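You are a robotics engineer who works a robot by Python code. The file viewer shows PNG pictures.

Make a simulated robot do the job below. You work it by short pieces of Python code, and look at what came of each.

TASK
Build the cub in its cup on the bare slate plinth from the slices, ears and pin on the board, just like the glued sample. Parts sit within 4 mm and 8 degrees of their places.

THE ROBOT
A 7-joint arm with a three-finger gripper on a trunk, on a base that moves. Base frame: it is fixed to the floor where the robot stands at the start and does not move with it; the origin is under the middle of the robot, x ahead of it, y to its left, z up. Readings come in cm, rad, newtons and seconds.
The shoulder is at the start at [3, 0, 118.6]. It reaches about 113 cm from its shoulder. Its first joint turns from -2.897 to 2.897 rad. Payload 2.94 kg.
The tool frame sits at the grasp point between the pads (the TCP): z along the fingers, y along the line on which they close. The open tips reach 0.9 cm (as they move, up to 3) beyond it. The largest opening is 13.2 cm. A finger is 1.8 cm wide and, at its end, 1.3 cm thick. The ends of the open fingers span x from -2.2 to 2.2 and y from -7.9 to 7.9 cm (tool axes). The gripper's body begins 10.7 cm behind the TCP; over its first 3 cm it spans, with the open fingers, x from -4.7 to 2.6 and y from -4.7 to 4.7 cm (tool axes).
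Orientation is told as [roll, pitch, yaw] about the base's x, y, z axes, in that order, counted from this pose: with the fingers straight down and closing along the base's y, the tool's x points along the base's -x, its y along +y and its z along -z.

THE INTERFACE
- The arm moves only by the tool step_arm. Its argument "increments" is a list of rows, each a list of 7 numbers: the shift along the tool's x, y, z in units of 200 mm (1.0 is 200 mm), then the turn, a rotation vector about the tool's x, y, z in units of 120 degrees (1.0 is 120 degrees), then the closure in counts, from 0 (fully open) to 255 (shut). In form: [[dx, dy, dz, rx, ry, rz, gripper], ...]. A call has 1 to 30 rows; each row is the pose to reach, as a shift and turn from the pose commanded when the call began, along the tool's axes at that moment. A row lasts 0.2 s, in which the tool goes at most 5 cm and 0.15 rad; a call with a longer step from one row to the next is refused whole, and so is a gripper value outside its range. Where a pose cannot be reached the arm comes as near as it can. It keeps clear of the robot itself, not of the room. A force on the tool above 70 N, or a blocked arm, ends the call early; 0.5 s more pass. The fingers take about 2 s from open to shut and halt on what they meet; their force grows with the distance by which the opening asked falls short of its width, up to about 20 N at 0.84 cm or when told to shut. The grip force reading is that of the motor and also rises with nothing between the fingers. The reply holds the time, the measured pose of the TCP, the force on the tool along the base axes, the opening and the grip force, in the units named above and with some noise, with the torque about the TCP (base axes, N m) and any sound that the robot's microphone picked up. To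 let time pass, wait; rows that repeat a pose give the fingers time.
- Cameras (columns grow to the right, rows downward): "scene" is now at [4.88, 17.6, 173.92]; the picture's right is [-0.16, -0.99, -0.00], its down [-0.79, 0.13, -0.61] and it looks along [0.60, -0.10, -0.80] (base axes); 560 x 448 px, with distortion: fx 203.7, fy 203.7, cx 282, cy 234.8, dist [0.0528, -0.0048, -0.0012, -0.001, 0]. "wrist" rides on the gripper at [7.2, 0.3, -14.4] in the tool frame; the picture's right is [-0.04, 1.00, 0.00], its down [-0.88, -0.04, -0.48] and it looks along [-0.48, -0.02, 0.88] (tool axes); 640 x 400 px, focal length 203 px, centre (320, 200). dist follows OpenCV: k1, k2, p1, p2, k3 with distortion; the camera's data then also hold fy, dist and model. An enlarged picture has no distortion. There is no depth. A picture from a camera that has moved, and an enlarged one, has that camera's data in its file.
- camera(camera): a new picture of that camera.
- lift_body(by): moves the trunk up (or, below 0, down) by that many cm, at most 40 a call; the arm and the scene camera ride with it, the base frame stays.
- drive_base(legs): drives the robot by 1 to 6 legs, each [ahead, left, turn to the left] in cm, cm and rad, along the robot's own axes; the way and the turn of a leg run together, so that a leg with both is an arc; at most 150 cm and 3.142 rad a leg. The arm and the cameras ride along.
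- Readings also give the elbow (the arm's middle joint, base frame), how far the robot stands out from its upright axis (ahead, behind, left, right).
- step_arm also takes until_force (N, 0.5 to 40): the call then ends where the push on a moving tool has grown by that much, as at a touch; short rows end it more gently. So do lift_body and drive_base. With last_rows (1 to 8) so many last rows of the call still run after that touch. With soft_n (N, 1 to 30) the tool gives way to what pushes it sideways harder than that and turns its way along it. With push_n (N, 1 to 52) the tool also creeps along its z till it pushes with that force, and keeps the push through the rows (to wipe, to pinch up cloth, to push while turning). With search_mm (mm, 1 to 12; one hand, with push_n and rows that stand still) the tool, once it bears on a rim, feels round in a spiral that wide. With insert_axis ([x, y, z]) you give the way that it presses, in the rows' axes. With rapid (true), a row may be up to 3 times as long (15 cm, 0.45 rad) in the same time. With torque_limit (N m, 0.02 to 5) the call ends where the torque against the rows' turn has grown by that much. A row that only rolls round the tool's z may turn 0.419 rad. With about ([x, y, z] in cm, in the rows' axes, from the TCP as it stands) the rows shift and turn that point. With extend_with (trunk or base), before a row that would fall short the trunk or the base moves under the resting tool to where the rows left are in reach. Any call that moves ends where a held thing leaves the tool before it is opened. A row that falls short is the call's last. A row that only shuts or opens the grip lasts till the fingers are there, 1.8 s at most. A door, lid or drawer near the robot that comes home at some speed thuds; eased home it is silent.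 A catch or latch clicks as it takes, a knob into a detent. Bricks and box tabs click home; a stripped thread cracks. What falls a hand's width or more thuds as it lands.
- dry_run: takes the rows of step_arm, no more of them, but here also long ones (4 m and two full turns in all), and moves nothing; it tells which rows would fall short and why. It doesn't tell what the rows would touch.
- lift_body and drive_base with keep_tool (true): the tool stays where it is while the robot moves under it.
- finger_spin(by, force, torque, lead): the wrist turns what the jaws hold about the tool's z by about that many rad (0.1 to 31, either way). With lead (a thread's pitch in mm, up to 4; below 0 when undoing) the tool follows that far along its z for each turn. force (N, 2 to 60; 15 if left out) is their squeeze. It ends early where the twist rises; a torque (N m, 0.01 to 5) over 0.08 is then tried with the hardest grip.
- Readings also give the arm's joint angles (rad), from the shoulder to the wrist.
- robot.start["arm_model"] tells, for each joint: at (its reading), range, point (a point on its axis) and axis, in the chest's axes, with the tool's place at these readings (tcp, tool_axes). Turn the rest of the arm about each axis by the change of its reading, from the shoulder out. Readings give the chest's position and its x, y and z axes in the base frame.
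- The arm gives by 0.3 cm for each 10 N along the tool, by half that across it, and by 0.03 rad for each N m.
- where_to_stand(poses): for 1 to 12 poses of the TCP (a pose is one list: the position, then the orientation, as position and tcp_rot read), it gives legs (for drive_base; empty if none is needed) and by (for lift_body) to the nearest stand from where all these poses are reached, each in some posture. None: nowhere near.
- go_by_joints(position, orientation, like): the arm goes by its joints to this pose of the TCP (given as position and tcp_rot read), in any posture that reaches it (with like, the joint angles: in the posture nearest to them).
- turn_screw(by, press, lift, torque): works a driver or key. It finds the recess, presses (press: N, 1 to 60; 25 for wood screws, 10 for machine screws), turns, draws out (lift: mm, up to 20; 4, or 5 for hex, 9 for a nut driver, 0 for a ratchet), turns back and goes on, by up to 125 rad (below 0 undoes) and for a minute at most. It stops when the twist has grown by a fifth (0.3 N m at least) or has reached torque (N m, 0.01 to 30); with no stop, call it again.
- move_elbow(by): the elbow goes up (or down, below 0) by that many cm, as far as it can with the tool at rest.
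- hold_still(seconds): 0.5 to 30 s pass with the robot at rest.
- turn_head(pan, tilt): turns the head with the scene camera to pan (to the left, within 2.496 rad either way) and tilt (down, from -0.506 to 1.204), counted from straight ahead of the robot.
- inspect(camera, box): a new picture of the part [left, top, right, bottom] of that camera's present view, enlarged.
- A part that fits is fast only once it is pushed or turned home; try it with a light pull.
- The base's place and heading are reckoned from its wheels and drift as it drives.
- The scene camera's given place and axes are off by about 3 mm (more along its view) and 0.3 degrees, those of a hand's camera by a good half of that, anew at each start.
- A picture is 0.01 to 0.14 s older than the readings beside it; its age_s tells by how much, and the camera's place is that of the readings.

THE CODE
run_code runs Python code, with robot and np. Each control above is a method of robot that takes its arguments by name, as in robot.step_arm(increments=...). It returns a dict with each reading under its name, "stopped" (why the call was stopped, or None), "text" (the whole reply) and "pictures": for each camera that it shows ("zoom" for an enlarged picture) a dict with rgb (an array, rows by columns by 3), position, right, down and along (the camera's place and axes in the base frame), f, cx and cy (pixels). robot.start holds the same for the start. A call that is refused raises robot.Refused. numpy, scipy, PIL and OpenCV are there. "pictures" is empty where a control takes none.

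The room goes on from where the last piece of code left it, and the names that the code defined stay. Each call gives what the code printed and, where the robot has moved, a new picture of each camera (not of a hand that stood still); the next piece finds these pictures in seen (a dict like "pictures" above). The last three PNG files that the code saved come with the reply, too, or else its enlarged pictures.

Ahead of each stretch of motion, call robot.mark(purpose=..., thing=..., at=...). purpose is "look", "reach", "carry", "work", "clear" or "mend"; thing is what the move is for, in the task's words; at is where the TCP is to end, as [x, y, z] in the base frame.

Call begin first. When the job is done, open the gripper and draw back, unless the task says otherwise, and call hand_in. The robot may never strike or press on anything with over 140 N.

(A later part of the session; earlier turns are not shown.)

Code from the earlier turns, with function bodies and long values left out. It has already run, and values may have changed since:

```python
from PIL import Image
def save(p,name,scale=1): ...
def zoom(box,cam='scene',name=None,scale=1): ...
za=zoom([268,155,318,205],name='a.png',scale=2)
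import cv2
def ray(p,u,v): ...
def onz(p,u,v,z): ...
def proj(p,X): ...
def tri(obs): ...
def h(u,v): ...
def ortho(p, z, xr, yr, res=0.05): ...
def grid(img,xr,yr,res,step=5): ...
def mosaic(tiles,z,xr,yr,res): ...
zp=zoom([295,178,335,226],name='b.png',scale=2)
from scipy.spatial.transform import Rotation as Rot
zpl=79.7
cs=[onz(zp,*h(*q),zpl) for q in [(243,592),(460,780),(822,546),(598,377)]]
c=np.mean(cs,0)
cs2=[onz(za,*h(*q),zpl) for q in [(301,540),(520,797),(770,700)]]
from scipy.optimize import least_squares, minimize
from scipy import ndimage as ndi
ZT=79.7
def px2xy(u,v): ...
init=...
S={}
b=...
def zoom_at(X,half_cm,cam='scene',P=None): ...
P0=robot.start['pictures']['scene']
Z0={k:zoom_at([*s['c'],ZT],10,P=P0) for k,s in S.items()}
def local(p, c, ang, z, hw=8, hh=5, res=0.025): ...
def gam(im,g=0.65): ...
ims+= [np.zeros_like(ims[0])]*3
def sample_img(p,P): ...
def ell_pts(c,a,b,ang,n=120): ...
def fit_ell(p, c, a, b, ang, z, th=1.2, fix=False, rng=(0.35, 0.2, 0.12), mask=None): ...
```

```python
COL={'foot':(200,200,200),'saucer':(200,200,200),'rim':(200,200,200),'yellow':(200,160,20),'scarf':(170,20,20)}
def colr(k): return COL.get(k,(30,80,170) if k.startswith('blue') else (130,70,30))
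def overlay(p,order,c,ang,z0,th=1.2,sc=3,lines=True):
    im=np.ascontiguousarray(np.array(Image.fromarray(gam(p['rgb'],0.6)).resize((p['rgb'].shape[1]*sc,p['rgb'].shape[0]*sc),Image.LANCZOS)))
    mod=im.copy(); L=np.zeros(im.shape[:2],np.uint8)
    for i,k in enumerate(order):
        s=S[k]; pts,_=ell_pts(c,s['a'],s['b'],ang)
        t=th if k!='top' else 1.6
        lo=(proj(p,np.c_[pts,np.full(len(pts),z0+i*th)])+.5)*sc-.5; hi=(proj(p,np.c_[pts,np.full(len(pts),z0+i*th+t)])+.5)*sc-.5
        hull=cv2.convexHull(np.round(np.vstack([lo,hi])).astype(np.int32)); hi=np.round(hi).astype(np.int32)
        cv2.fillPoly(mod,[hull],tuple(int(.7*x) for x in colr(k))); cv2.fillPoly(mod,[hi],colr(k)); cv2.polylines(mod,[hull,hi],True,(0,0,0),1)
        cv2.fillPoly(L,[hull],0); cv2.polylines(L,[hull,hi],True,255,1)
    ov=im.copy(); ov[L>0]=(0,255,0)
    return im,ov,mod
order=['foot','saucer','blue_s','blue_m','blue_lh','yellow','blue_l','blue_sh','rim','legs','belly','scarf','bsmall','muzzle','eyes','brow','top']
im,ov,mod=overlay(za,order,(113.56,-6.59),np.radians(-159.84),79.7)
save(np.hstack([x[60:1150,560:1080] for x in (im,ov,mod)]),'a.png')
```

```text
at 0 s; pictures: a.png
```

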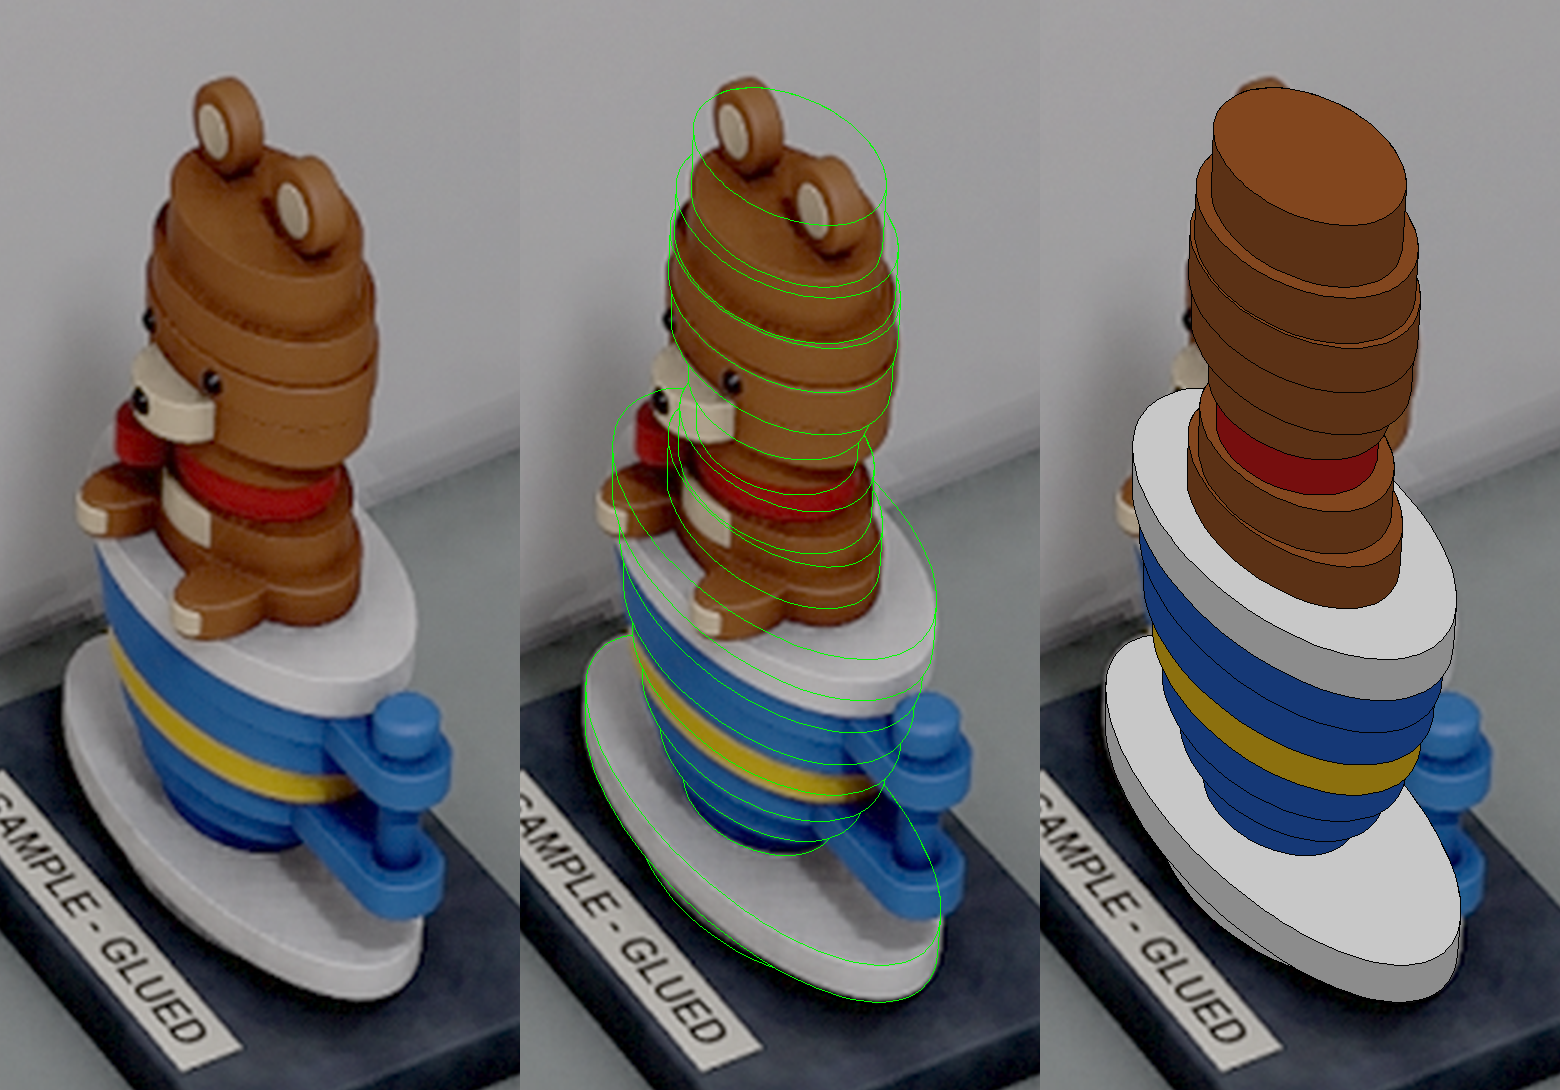

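```python
outs=[]
for th,z0 in ((1.1,79.8),(1.12,79.7)):
    im,ov,mod=overlay(za,order,(113.56,-6.59),np.radians(-159.84),z0,th=th)
    outs.append(ov)
save(np.hstack([x[60:1150,560:1080] for x in (im,*outs)]),'a.png')
R0=np.diag([-1.,1,-1])
def Rtool(xdir,tilt=0.0):
    # tool +x points along the base azimuth xdir; tilt>0 raises the +x (camera) side, the hand leans to -x
    ex=np.array([np.cos(xdir),np.sin(xdir),0]); ez=np.array([0,0,-1.]); ey=np.cross(ez,ex)
    x=ex*np.cos(tilt)-ez*np.sin(tilt); z=ez*np.cos(tilt)+ex*np.sin(tilt)
    return np.stack([x,ey,z],1)
def rpy(R): return Rot.from_matrix(R@R0.T).as_euler('xyz')
def Rof(e): return Rot.from_euler('xyz',e).as_matrix()@R0
poses=[]
for k in ('eyes','blue_l','brow','top','blue_s','blue_sh'):
    poses.append([*S[k]['c'],81.5,*rpy(Rtool(S[k]['ang']))])
poses.append([102,9,84,*rpy(Rtool(np.radians(-60)))])
poses.append([102,9,106,*rpy(Rtool(np.radians(-60)))])
for xd in (-60.4,119.6):
    poses.append([93.4,-17.3,108,*rpy(Rtool(np.radians(xd)))])
    poses.append([93.4,-17.3,83,*rpy(Rtool(np.radians(xd),0.28))])
r=robot.where_to_stand(poses=[[float(v) for v in p] for p in poses]); print(r['text'])
```

```text
legs: [[37.5, -7.5, 0.0]]
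by: 10.0
at 0 s; pictures: scene, wrist, a.png
```

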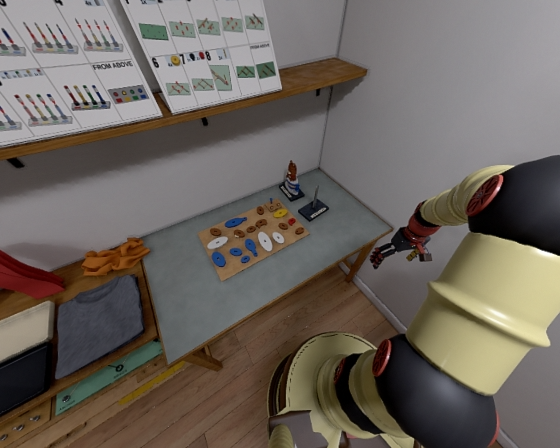

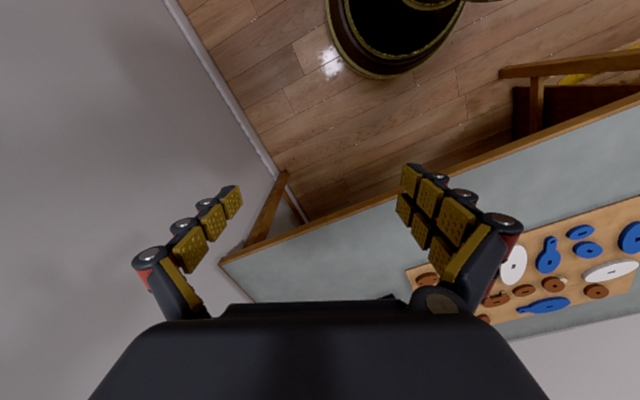

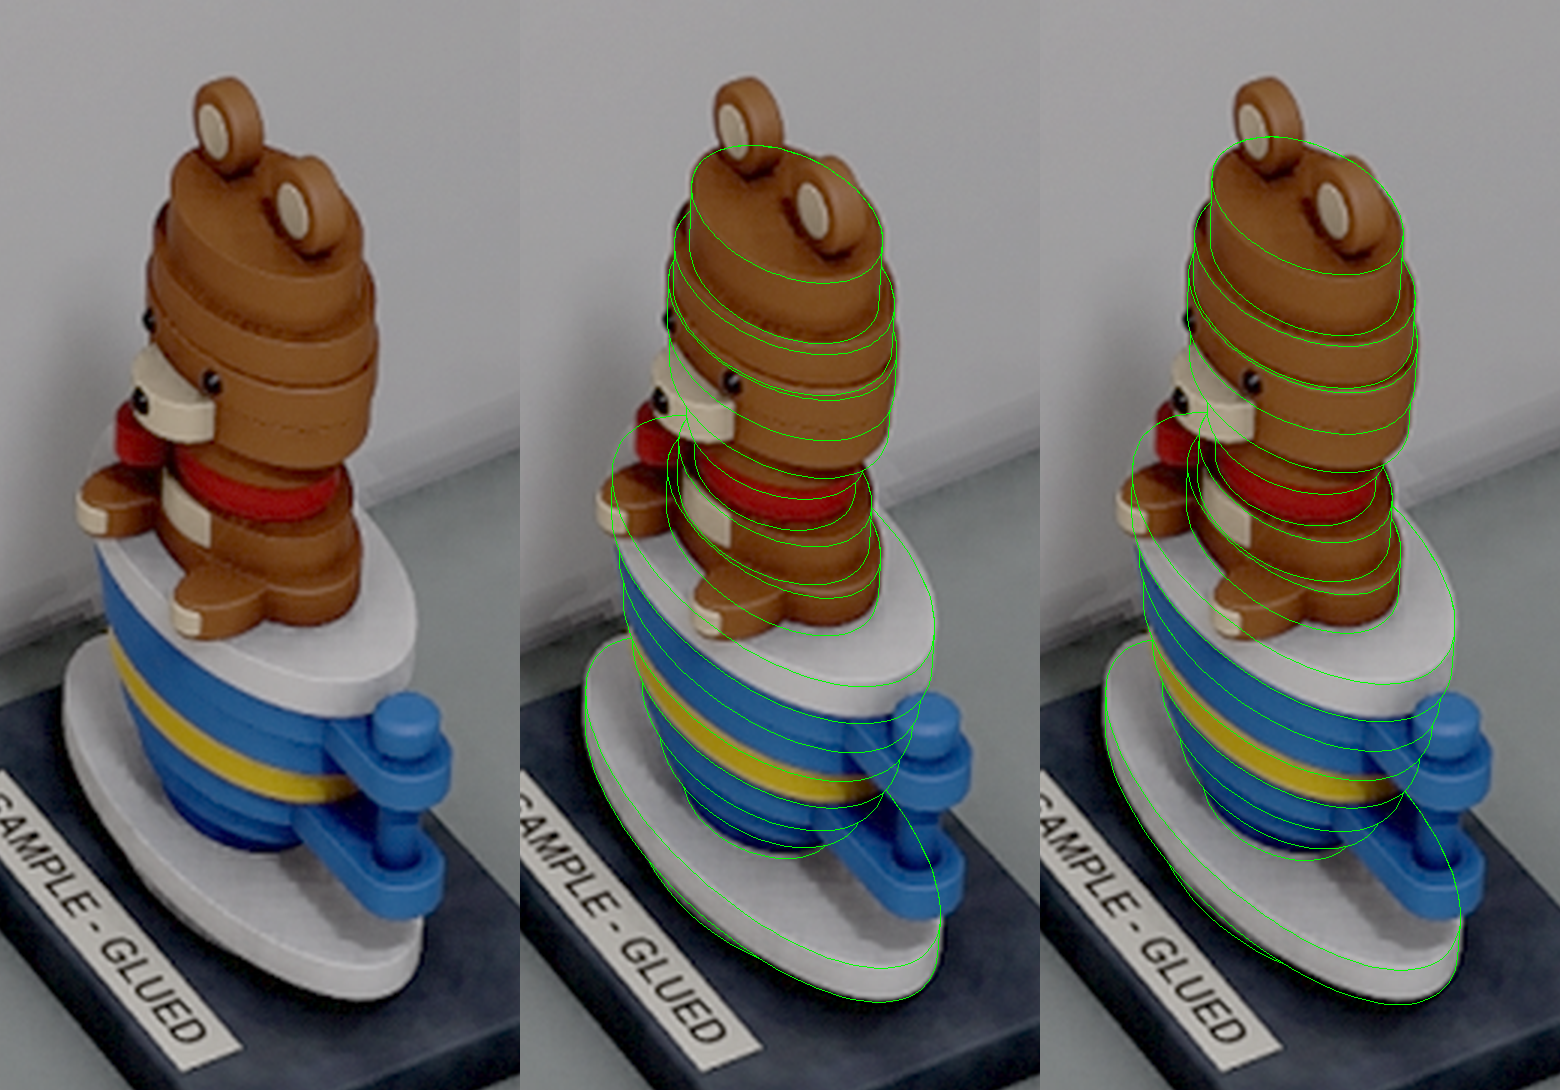

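```python
zb1=zoom([230,290,430,448],name='a.png',scale=2)
zb2=zoom([300,0,640,190],cam='wrist',name='b.png',scale=2)
save(gam(zb1['rgb']),'a.png',2); save(gam(zb2['rgb'],0.5),'b.png',2)
```

```text
at 0 s; pictures: a.png, b.png
```

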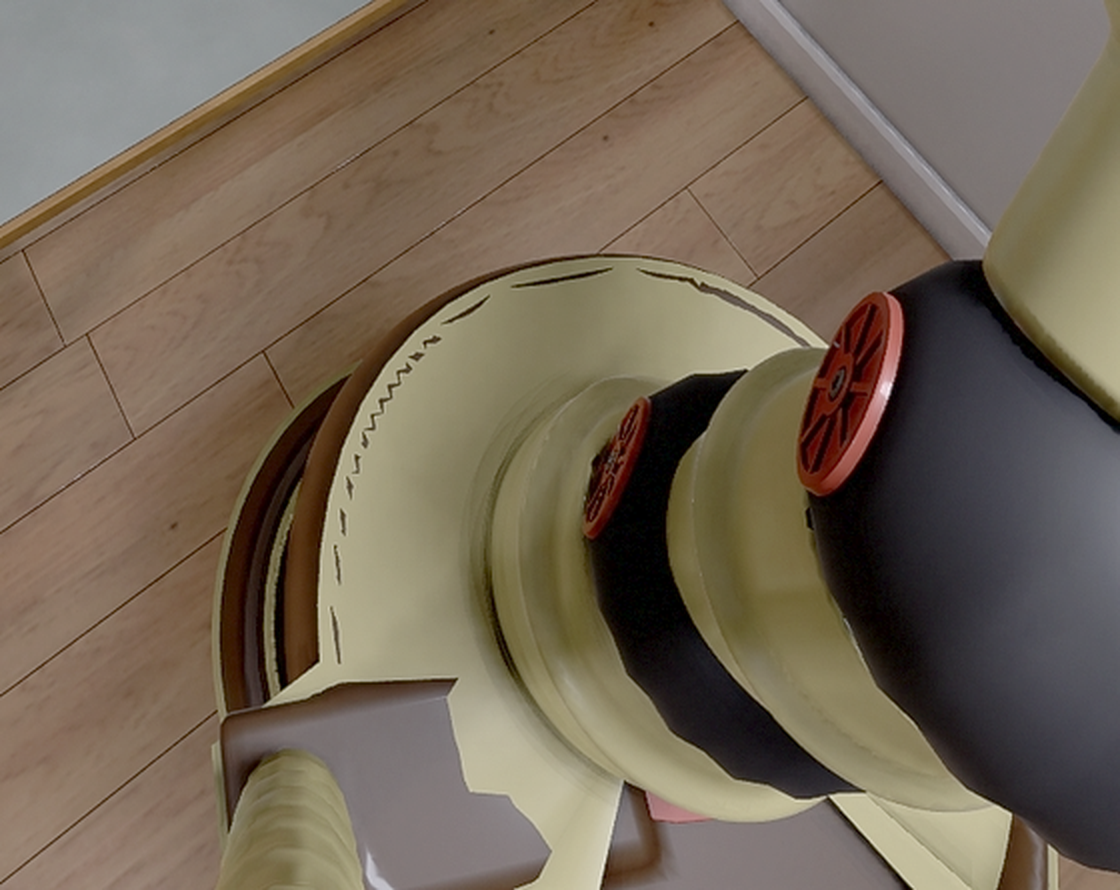

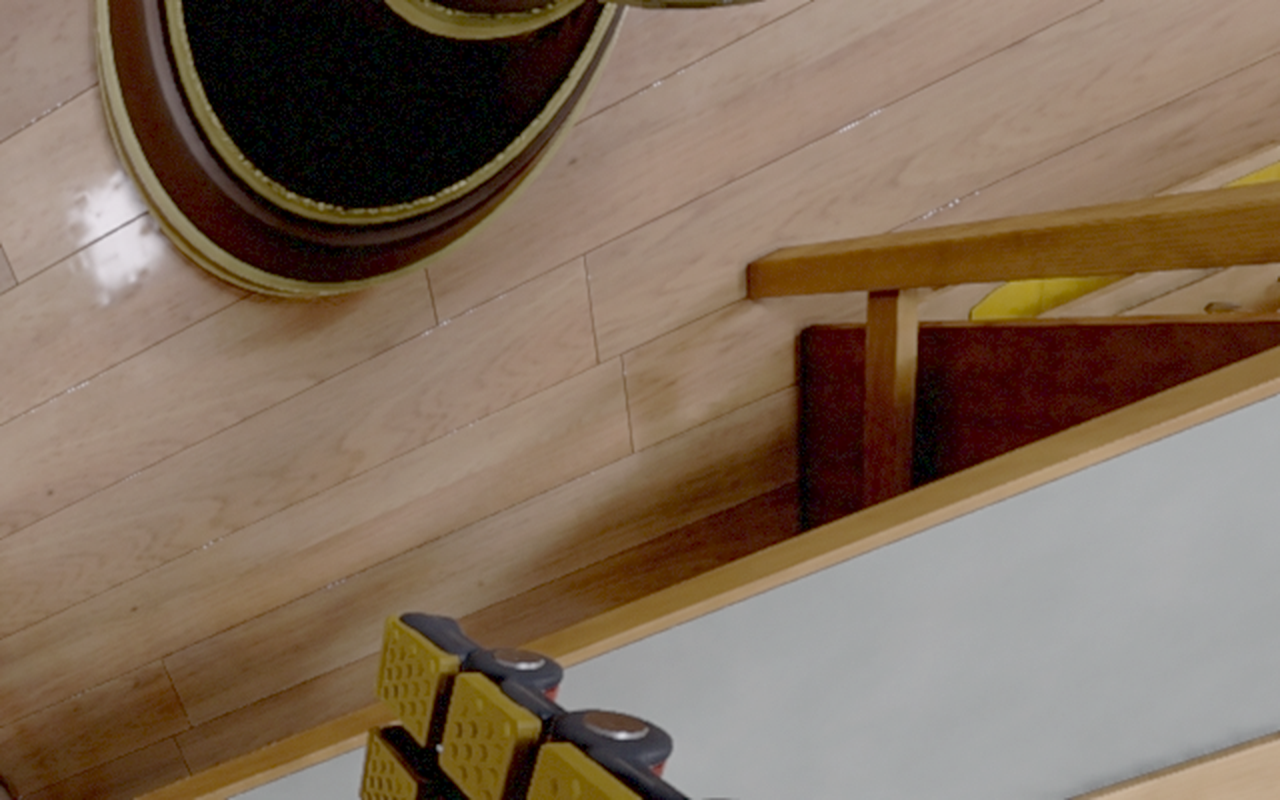

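```python
for q in [(600,255),(440,300),(330,420),(290,600),(760,290)]:
    print(q,[onz(zb1,*h(*q),z).round(1)[:2] for z in (80,90,100)])
for q in [(290,298),(110,120),(560,150)]: print('base',[onz(zb2,*h(*q),z).round(1)[:2] for z in (5,10,20)])
for q in [(480,38),(400,10),(560,18)]: print('col',[onz(zb2,*h(*q),z).round(1)[:2] for z in (25,30,40)])
AM=robot.start['arm_model']
def fk(q):
    T=np.eye(4); pts=[]
    for i in range(7):
        ax=np.array(AM['axis'][i]); ax=ax/np.linalg.norm(ax); p=np.array(AM['point'][i])
        pts.append(T[:3,:3]@p+T[:3,3])
        R=Rot.from_rotvec(ax*(q[i]-AM['at'][i])).as_matrix(); M=np.eye(4); M[:3,:3]=R; M[:3,3]=p-R@p; T=T@M
    return T[:3,:3]@np.array(AM['tcp'])+T[:3,3], T[:3,:3]@np.array(AM['tool_axes']).T, np.array(pts)
rngs=np.array(AM['range'])
def ik(P,R,base,q0=None,chz=118.48):
    Rb=Rot.from_euler('z',base[2]).as_matrix(); Pl=Rb.T@(np.array(P)-[base[0],base[1],chz]); Rl=Rb.T@R
    if q0 is None:
        j1=-np.arctan2(Pl[1],Pl[0]); yaw=rpy(Rl)[2]; j7=(-yaw-j1+np.pi)%(2*np.pi)-np.pi
        q0=np.array([j1,0.7,0.5,1.0,0,0.9,np.clip(j7,-2.99,2.99)])
    def res(q):
        p,r,_=fk(q); return np.r_[p-Pl,30*Rot.from_matrix(r@Rl.T).as_rotvec(),0.01*(q-q0)]
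    r=least_squares(res,np.clip(q0,rngs[:,0]+1e-3,rngs[:,1]-1e-3),bounds=(rngs[:,0],rngs[:,1])); return r.x,np.abs(r.fun[:6]).max()
ns=np.array([np.cos(np.radians(22.2)),np.sin(np.radians(22.2))]); nt=np.array([-ns[1],ns[0]])
for s_,t_ in ((19,-20),):
    base=[*(s_*ns+t_*nt),np.radians(22.2)]; print(base)
    for p in poses:
        q,e=ik(p[:3],Rof(p[3:]),base); print(np.round(p,1),q.round(2),round(e,2))
```

```text
(600, 255) [array([21.3, -8. ]), array([19.5, -5.3]), array([17.8, -2.6])]
(440, 300) [array([20.2,  4.5]), array([18.6,  5.9]), array([16.9,  7.3])]
(330, 420) [array([14.1, 13.8]), array([13.1, 14.2]), array([12.1, 14.6])]
(290, 600) [array([ 4.8, 18. ]), array([ 4.8, 18. ]), array([ 4.8, 18. ])]
(760, 290) [array([ 17.1, -18.9]), array([ 15.8, -15. ]), array([ 14.5, -11.1])]
base [array([28. , -3.6]), array([28.1, -4.8]), array([28.5, -7.2])]
base [array([  9.4, -25.9]), array([ 10.4, -26.1]), array([ 12.4, -26.5])]
base [array([14.4, 26.7]), array([15.2, 24.1]), array([16.7, 18.9])]
col [array([9., 7.]), array([10.2,  4.9]), array([12.7,  0.8])]
col [array([ 6.7, -0.6]), array([ 8.1, -2.2]), array([10.8, -5.5])]
col [array([ 7.9, 13.9]), array([ 9.2, 11.5]), array([11.8,  6.6])]
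[np.float64(25.148356847759246), np.float64(-11.338436746649018), np.float64(0.38746309394274114)]
[84.7 44.3 81.5  0.   0.  -2.1] [-0.38  1.08  0.36  0.72  0.    0.98  2.87] 0.0
[65.5 42.1 81.5  0.   0.  -2.6] [-0.56  0.64  0.67  1.17  0.    0.66 -2.73] 0.0
[97.9 16.8 81.5  0.   0.  -3. ] [ 0.02  0.94  0.47  0.85  0.    0.88 -2.91] 0.0
[77.4 -4.6 81.5  0.   0.   2. ] [ 0.28  0.35  0.83  1.56  0.    0.41 -1.85] 0.0
[63.2 28.1 81.5  0.   0.   2. ] [-0.43  0.39  0.81  1.5   0.01  0.45 -1.15] 0.0
[90.3 33.7 81.5  0.   0.   1.9] [-0.22  0.99  0.44  0.81  0.    0.91 -1.24] 0.0
[102.    9.   84.    0.    0.    2.1] [ 0.13  0.96  0.43  0.82  0.    0.94 -1.84] 0.0
[102.    9.  106.    0.    0.    2.1] [ 0.14  0.74  0.33  0.84  0.    1.24 -1.84] 0.0
[ 93.4 -17.3 108.    0.    0.    2.1] [ 0.49  0.38  0.48  1.21 -0.    1.07 -2.19] 0.0
[ 93.4 -17.3  83.    0.    0.3   2.1] [ 0.4   0.52  0.82  1.15 -0.47  0.56 -1.71] 0.0
[ 93.4 -17.3 108.    0.    0.   -1.1] [ 0.49  0.38  0.48  1.21 -0.    1.07  0.95] 0.0
[ 93.4 -17.3  83.    0.    0.3  -1.1] [0.58 0.8  0.55 1.01 0.25 0.98 0.7 ] 0.0
at 0 s; pictures: none, as the robot has not moved
```

```python
def on_s(p,u,v,s):
    o,d=ray(p,u,v); return o+d*(s-o[:2]@ns)/(d[:2]@ns)
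b=on_s(P0,335,57,114.9); print('shelf back',b.round(1)); f=onz(P0,367,69,b[2]); print('shelf front',f.round(1),f[:2]@ns,f[:2]@nt)
robot.mark(purpose='reach',thing='slices on the board',at=[72.0,-24.0,102.5])
r=robot.drive_base(legs=[[24.5,-13.0,0.387]]); print(r['text'])
```

```text
shelf back [136.9 -31.4 142.8]
shelf front [116.1 -39.9 142.8] 92.43455623917681 -80.83570824239875
time: 2.8
position: [74.51, -23.38, 102.57]
tcp_rot: [0.0, 0.003, 0.363]
wrist_force: [0.1, -0.2, -0.8]
wrist_torque: [-0.02, 0.0, 0.01]
gripper_width: 13.19
grip_force: 0.1
joint angles: [0.721, 0.007, 0.592, 1.796, 0.002, 0.747, -0.721]
elbow: [44.99, -12.44, 157.01]
trunk travel left (down, up): [-25.0, 29.0]
robot x, y, heading: [27.2, -7.77, 0.361]
stands out: [45.6, 27.6, 27.1, 40.2]
chest position: [27.4, -7.98, 118.56]
chest axes: [[0.9345, 0.3559, -0.0033], [-0.3559, 0.9345, 0.0014], [0.0036, -0.0002, 1.0]]
head pan, tilt: [-0.161, 0.916]
at 3 s; pictures: scene, wrist
```

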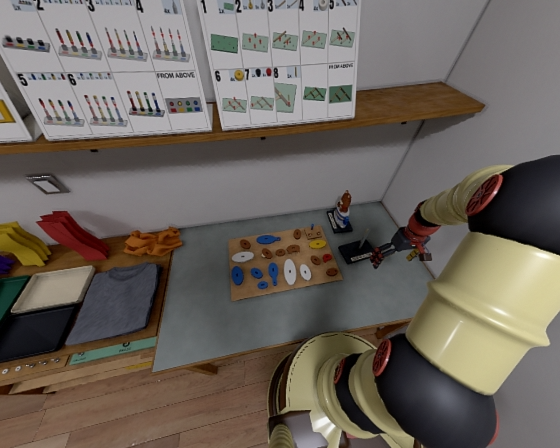

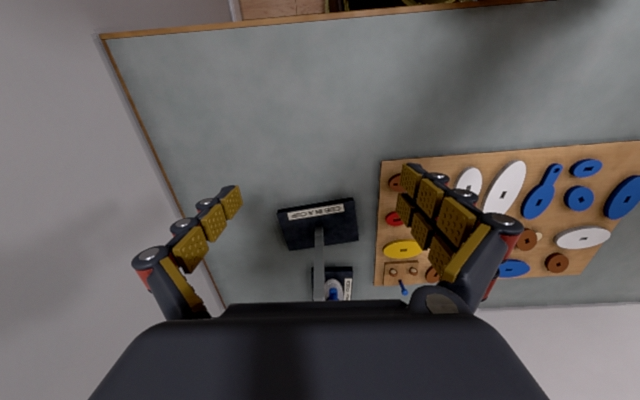

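```python
last=r
P1=seen['scene']; W1=seen['wrist']
Z1={k:zoom_at([*s['c'],ZT],10,P=P1) for k,s in S.items()}
S0={k:dict(v) for k,v in S.items()}
TH=1.12
ims=[]
for k,s in S.items():
    im=np.ascontiguousarray(gam(local(Z1[k],s['c'],s['ang'],ZT,hw=8,hh=5,res=0.04)))
    cv2.putText(im,k,(4,14),0,0.5,(255,255,255),1); cv2.drawMarker(im,(200,125),(0,255,0),0,10,1); ims.append(im)
ims+= [np.zeros_like(ims[0])]*3
save(np.vstack([np.hstack(ims[i*4:i*4+4]) for i in range(5)]),'a.png')
zs1=zoom([318,185,368,238],name='b.png',scale=2); save(gam(zs1['rgb']),'b.png',2)
zw1=zoom([265,190,425,305],cam='wrist'); save(gam(zw1['rgb']),'c.png',2)
```

```text
at 3 s; pictures: a.png, b.png, c.png
```

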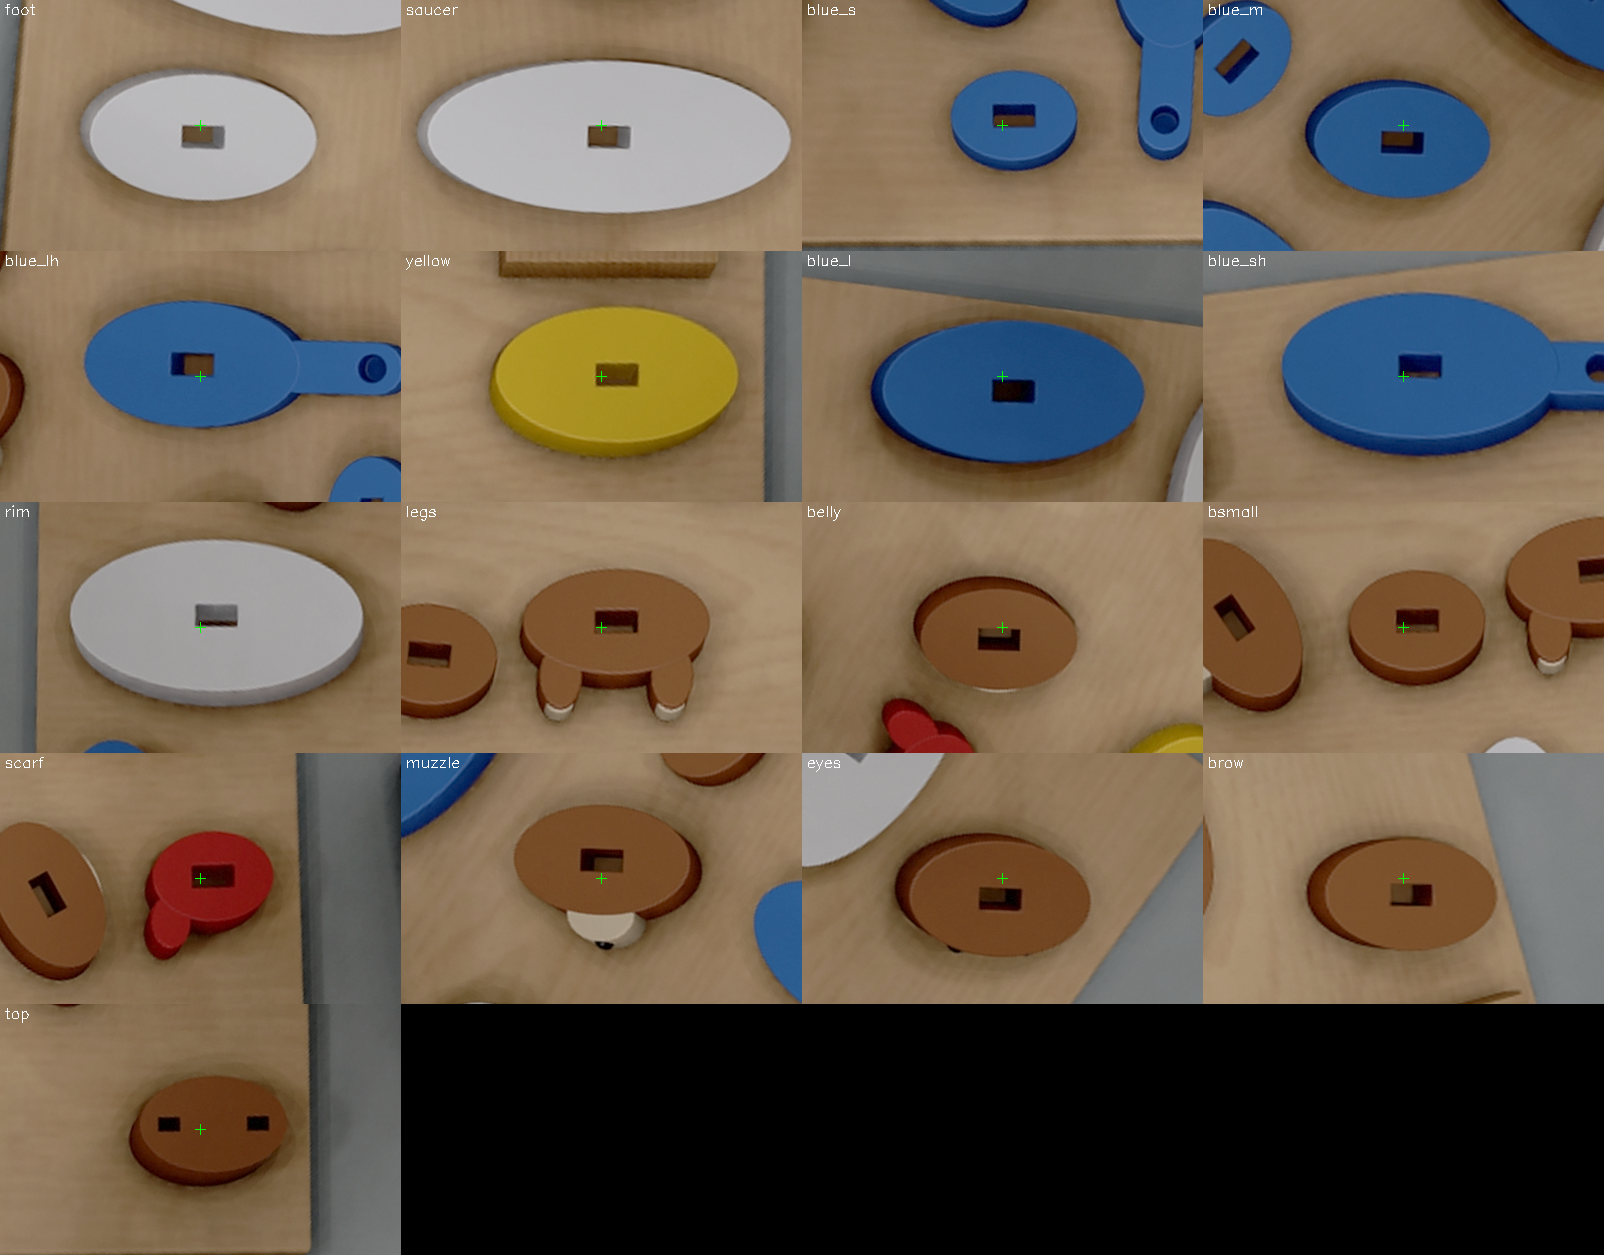

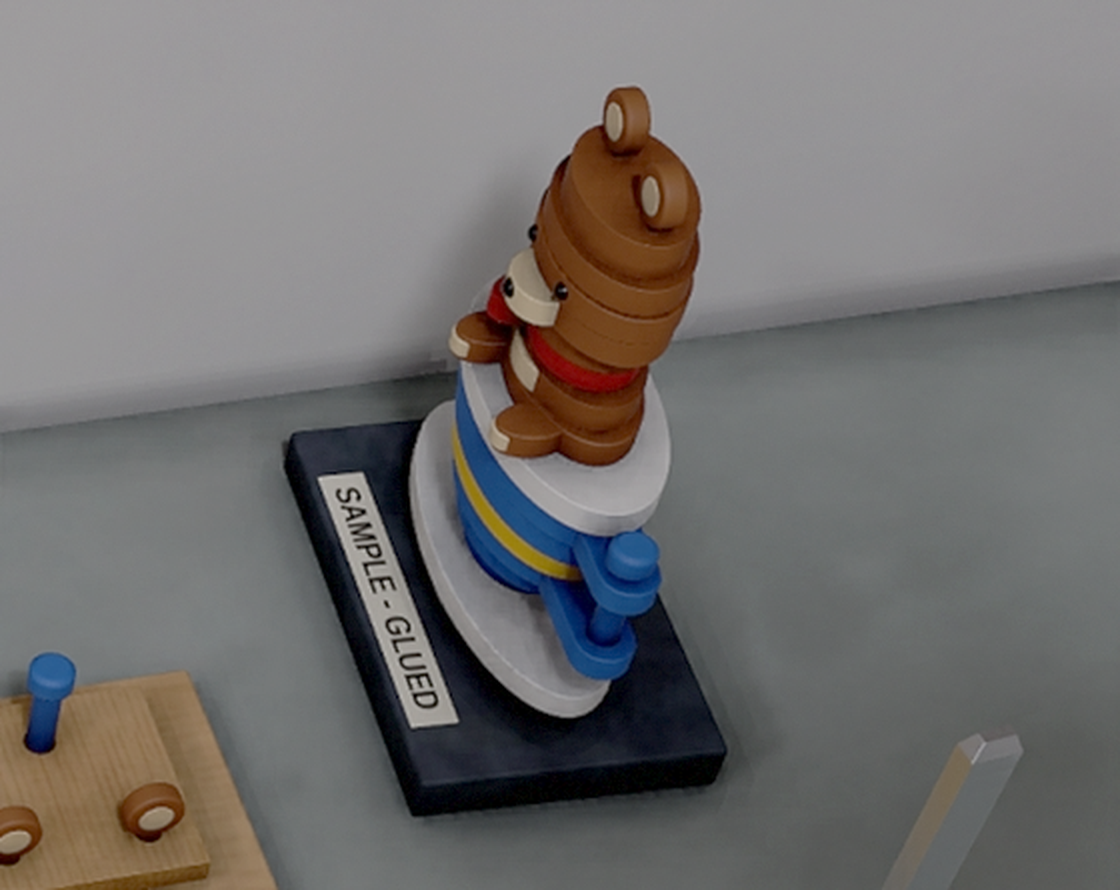

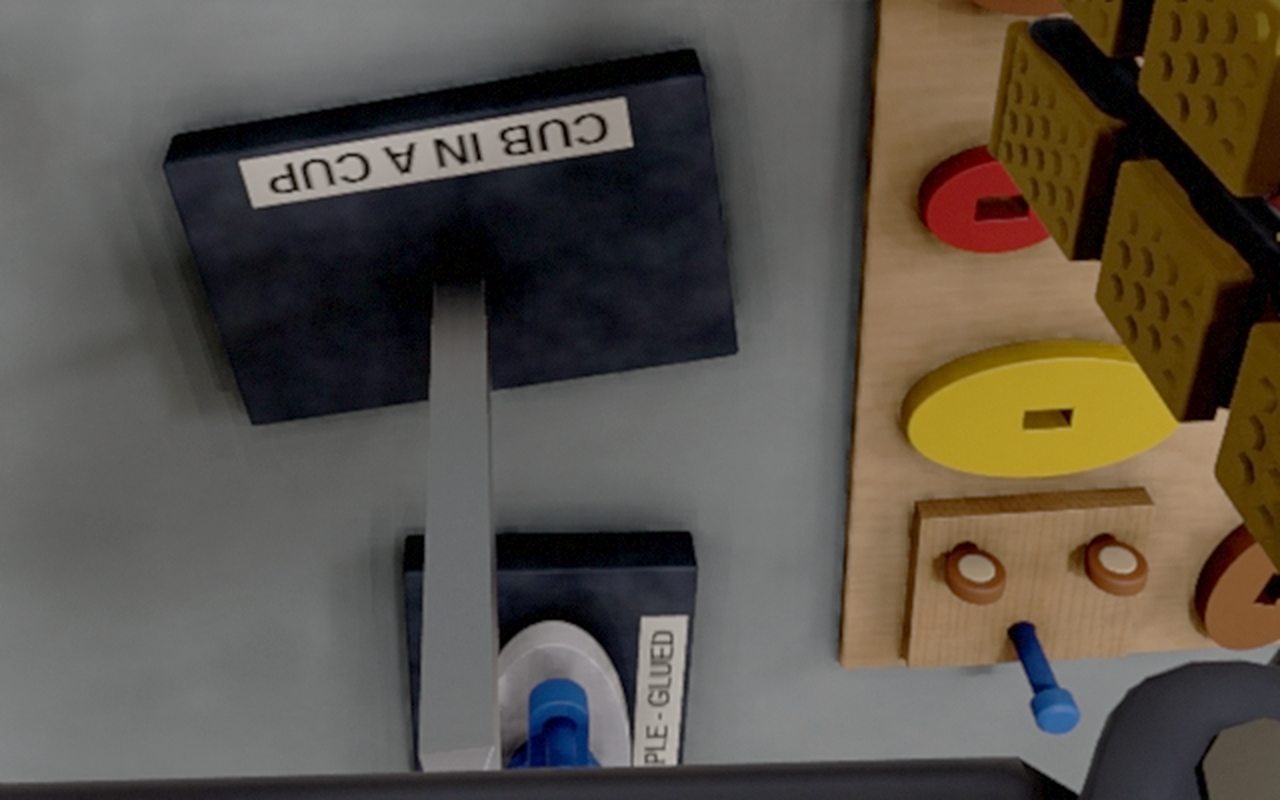

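```python
for k,s in S.items():
    c=s['c']+np.array([0.45,-0.45])
    best=None
    for dx in (-0.3,0,0.3):
      for dy in (-0.3,0,0.3):
        x,e,n=fit_ell(Z1[k],c+[dx,dy],s['a'],s['b'],s['ang'],ZT if k!='top' else ZT+0.3,th=TH if k!='top' else 1.42,rng=(0.3,0.15,0.1))
        if best is None or e-n*1e-4<best[1]-best[2]*1e-4: best=(x,e,n)
    x,e,n=best
    print(k,x[:4].round(2),round(np.degrees(x[4]),1),round(e,3),n,(x[:2]-s['c']).round(2),round(x[2]-s['a'],2),round(x[3]-s['b'],2))
    s.update(c=x[:2],a=x[2],b=x[3],ang=x[4])
for i in range(4):
    q=robot.camera(camera='wrist'); print([k for k in q.keys()] if i==0 else '', q.get('position'),q.get('tcp_rot'),q['pictures']['wrist']['position'],q['pictures']['wrist']['along'],q['pictures']['wrist']['right'])
def cam_in_tool(p,r):
    R=Rof(r['tcp_rot']); P=np.array(r['position'])
    d=dict(p); d.pop('_f',None); d['position']=R.T@(np.array(p['position'])-P)
    for k in ('right','down','along'): d[k]=R.T@np.array(p[k])
    return d
ct=cam_in_tool(W1,last); print({k:np.round(v,4) for k,v in ct.items() if k!='rgb'})
zt1=zoom([205,170,265,230],cam='wrist'); zt2=zoom([380,150,440,235],cam='wrist')
save(gam(zt1['rgb']),'a.png',2); save(gam(zt2['rgb']),'b.png',2)
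```

```text
foot [74.72  8.29  4.5   2.5 ] 27.0 0.007 120 [ 0.36 -0.37] 0.04 0.03
saucer [73.56 16.07  7.22  3.02] 16.2 0.006 120 [ 0.46 -0.35] 0.03 0.02
blue_s [63.72 27.85  2.51  1.76] -67.0 0.001 120 [ 0.57 -0.26] 0.02 0.03
blue_m [69.32 32.62  3.5   2.19] 65.9 0.001 120 [ 0.64 -0.31] 0.01 0.03
blue_lh [72.65 24.63  4.29  2.52] -160.1 0.007 120 [ 0.5  -0.34] 0.05 0.02
yellow [93.51  3.83  4.81  2.66] -67.4 0.009 120 [ 0.36 -0.56] 0.03 0.02
blue_l [66.2  41.81  5.19  2.81] 29.0 0.005 120 [ 0.71 -0.28] 0.04 0.0
blue_sh [90.86 33.18  5.5   2.84] -74.6 0.007 120 [ 0.61 -0.49] 0.02 0.03
rim [77.09 42.47  5.84  2.98] -66.9 0.005 120 [ 0.73 -0.38] 0.02 0.04
legs [87.98 16.87  3.72  2.06] -67.4 0.01 120 [ 0.49 -0.46] 0.03 0.03
belly [82.95  3.95  3.12  1.99] 50.8 0.009 120 [ 0.31 -0.41] 0.02 0.04
bsmall [83.83 23.27  2.71  1.96] -72.5 0.009 120 [ 0.48 -0.44] 0.03 0.04
scarf [86.05 -1.96  2.39  1.77] -68.7 0.008 120 [ 0.3  -0.45] 0.03 0.03
muzzle [81.79 30.29  3.5   2.21] -127.2 0.01 120 [ 0.61 -0.43] 0.02 0.03
eyes [85.35 43.82  3.59  2.3 ] 57.4 0.009 120 [ 0.7  -0.49] 0.03 0.04
brow [98.29 16.16  3.4   2.21] 7.0 0.005 120 [ 0.43 -0.6 ] 0.05 0.02
top [77.66 -4.98  2.92  1.91] -67.4 0.007 120 [ 0.25 -0.36] 0.02 0.04
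['stopped', 'text', 'taken', 'pictures'] None None [ 67.69 -25.58 117.07] [ 0.4484  0.1514 -0.8809] [-0.3164  0.9486  0.0019]
 None None [ 67.69 -25.58 117.07] [ 0.4484  0.1514 -0.8809] [-0.3164  0.9486  0.0019]
 None None [ 67.69 -25.58 117.07] [ 0.4484  0.1514 -0.8809] [-0.3164  0.9486  0.0019]
 None None [ 67.69 -25.58 117.07] [ 0.4484  0.1514 -0.8809] [-0.3164  0.9486  0.0019]
{'position': array([  7.2002,   0.365 , -14.4785]), 'right': array([-0.041 ,  0.9991, -0.002 ]), 'down': array([-0.8787, -0.0371, -0.4759]), 'along': array([-0.4756, -0.0177,  0.8795]), 'f': np.float64(202.6), 'cx': np.float64(320.0), 'cy': np.float64(200.0), 'age_s': np.float64(0.042)}
at 3 s; pictures: a.png, b.png
```

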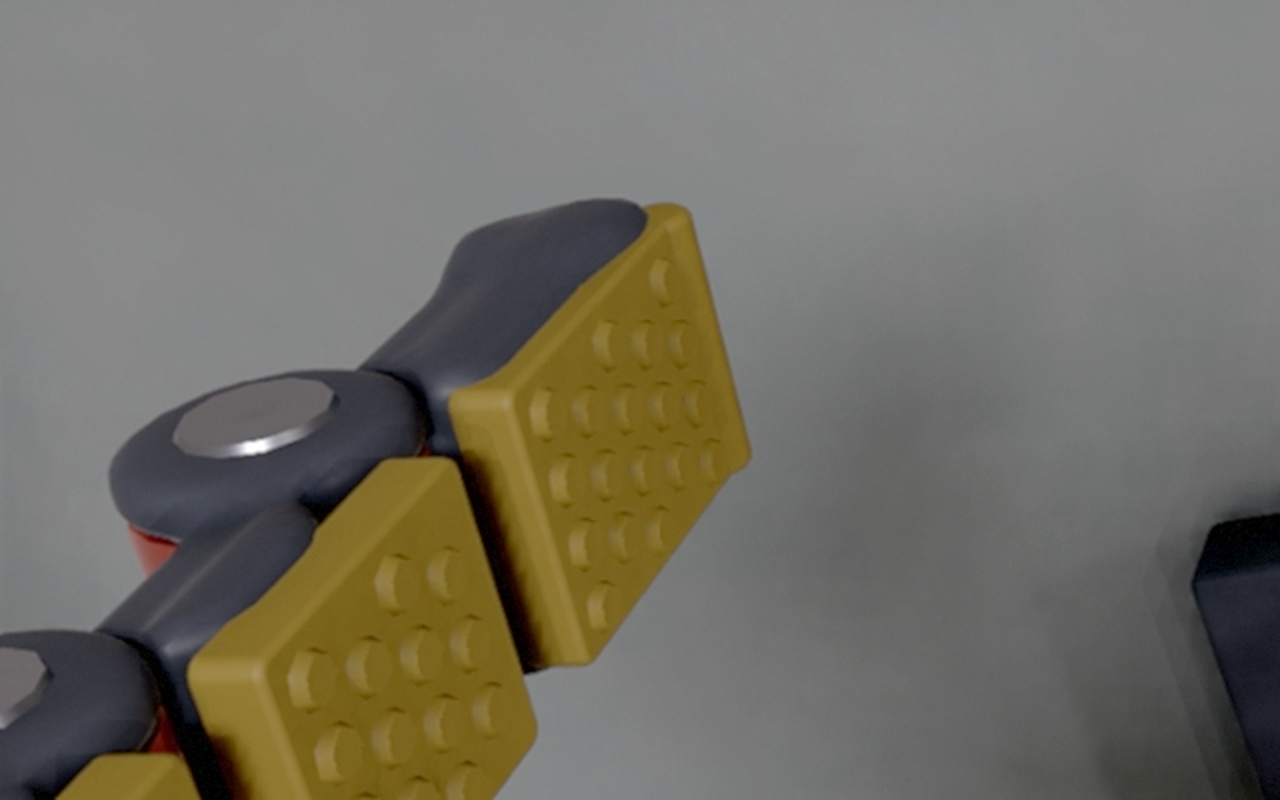

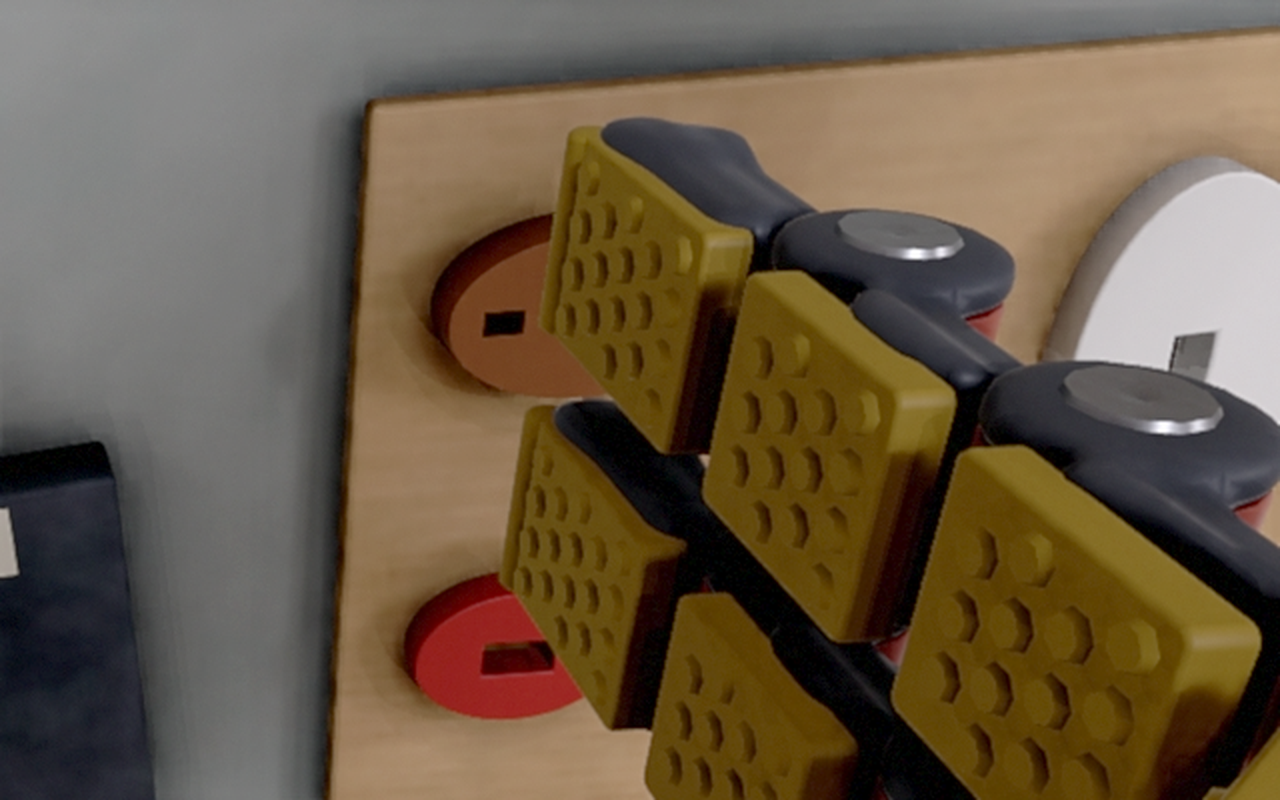

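```python
def ony(p,u,v,y):
    o,d=ray(p,u,v); return o+d*(y-o[1])/d[1]
c1=cam_in_tool(zt1,last); c2=cam_in_tool(zt2,last)
for q in [(690,207),(751,462),(512,392),(590,663)]: print('single',ony(c1,*h(*q),-6.6).round(2))
for q in [(569,130),(541,327),(526,408),(499,583),(705,236),(670,452)]: print('double',ony(c2,*h(*q),6.6).round(2))
ct0=cam_in_tool(robot.start['pictures']['wrist'],robot.start); print({k:np.round(v,4) for k,v in ct0.items() if k!='rgb'})
zp1=zoom([335,225,385,270]); save(gam(zp1['rgb']),'a.png',2)
zw2=zoom([275,193,365,253],cam='wrist'); save(gam(zw2['rgb']),'b.png',2)
zw3=zoom([305,280,340,306],cam='wrist'); save(gam(zw3['rgb']),'c.png',2)
```

```text
single [ 0.57 -6.6   0.83]
single [-1.22 -6.6   0.78]
single [ 0.68 -6.6  -1.8 ]
single [-1.03 -6.6  -1.83]
double [1.92 6.6  0.72]
double [0.17 6.6  0.65]
double [-0.64  6.6   0.7 ]
double [-2.46  6.6   0.68]
double [ 2.01  6.6  -1.9 ]
double [ 0.35  6.6  -2.02]
{'position': array([  7.2   ,   0.3888, -14.4093]), 'right': array([-4.410e-02,  9.991e-01,  8.000e-04]), 'down': array([-0.8791, -0.0384, -0.4751]), 'along': array([-0.4746, -0.0217,  0.88  ]), 'f': np.float64(202.6), 'cx': np.float64(320.0), 'cy': np.float64(200.0), 'age_s': np.float64(0.047)}
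at 3 s; pictures: a.png, b.png, c.png
```

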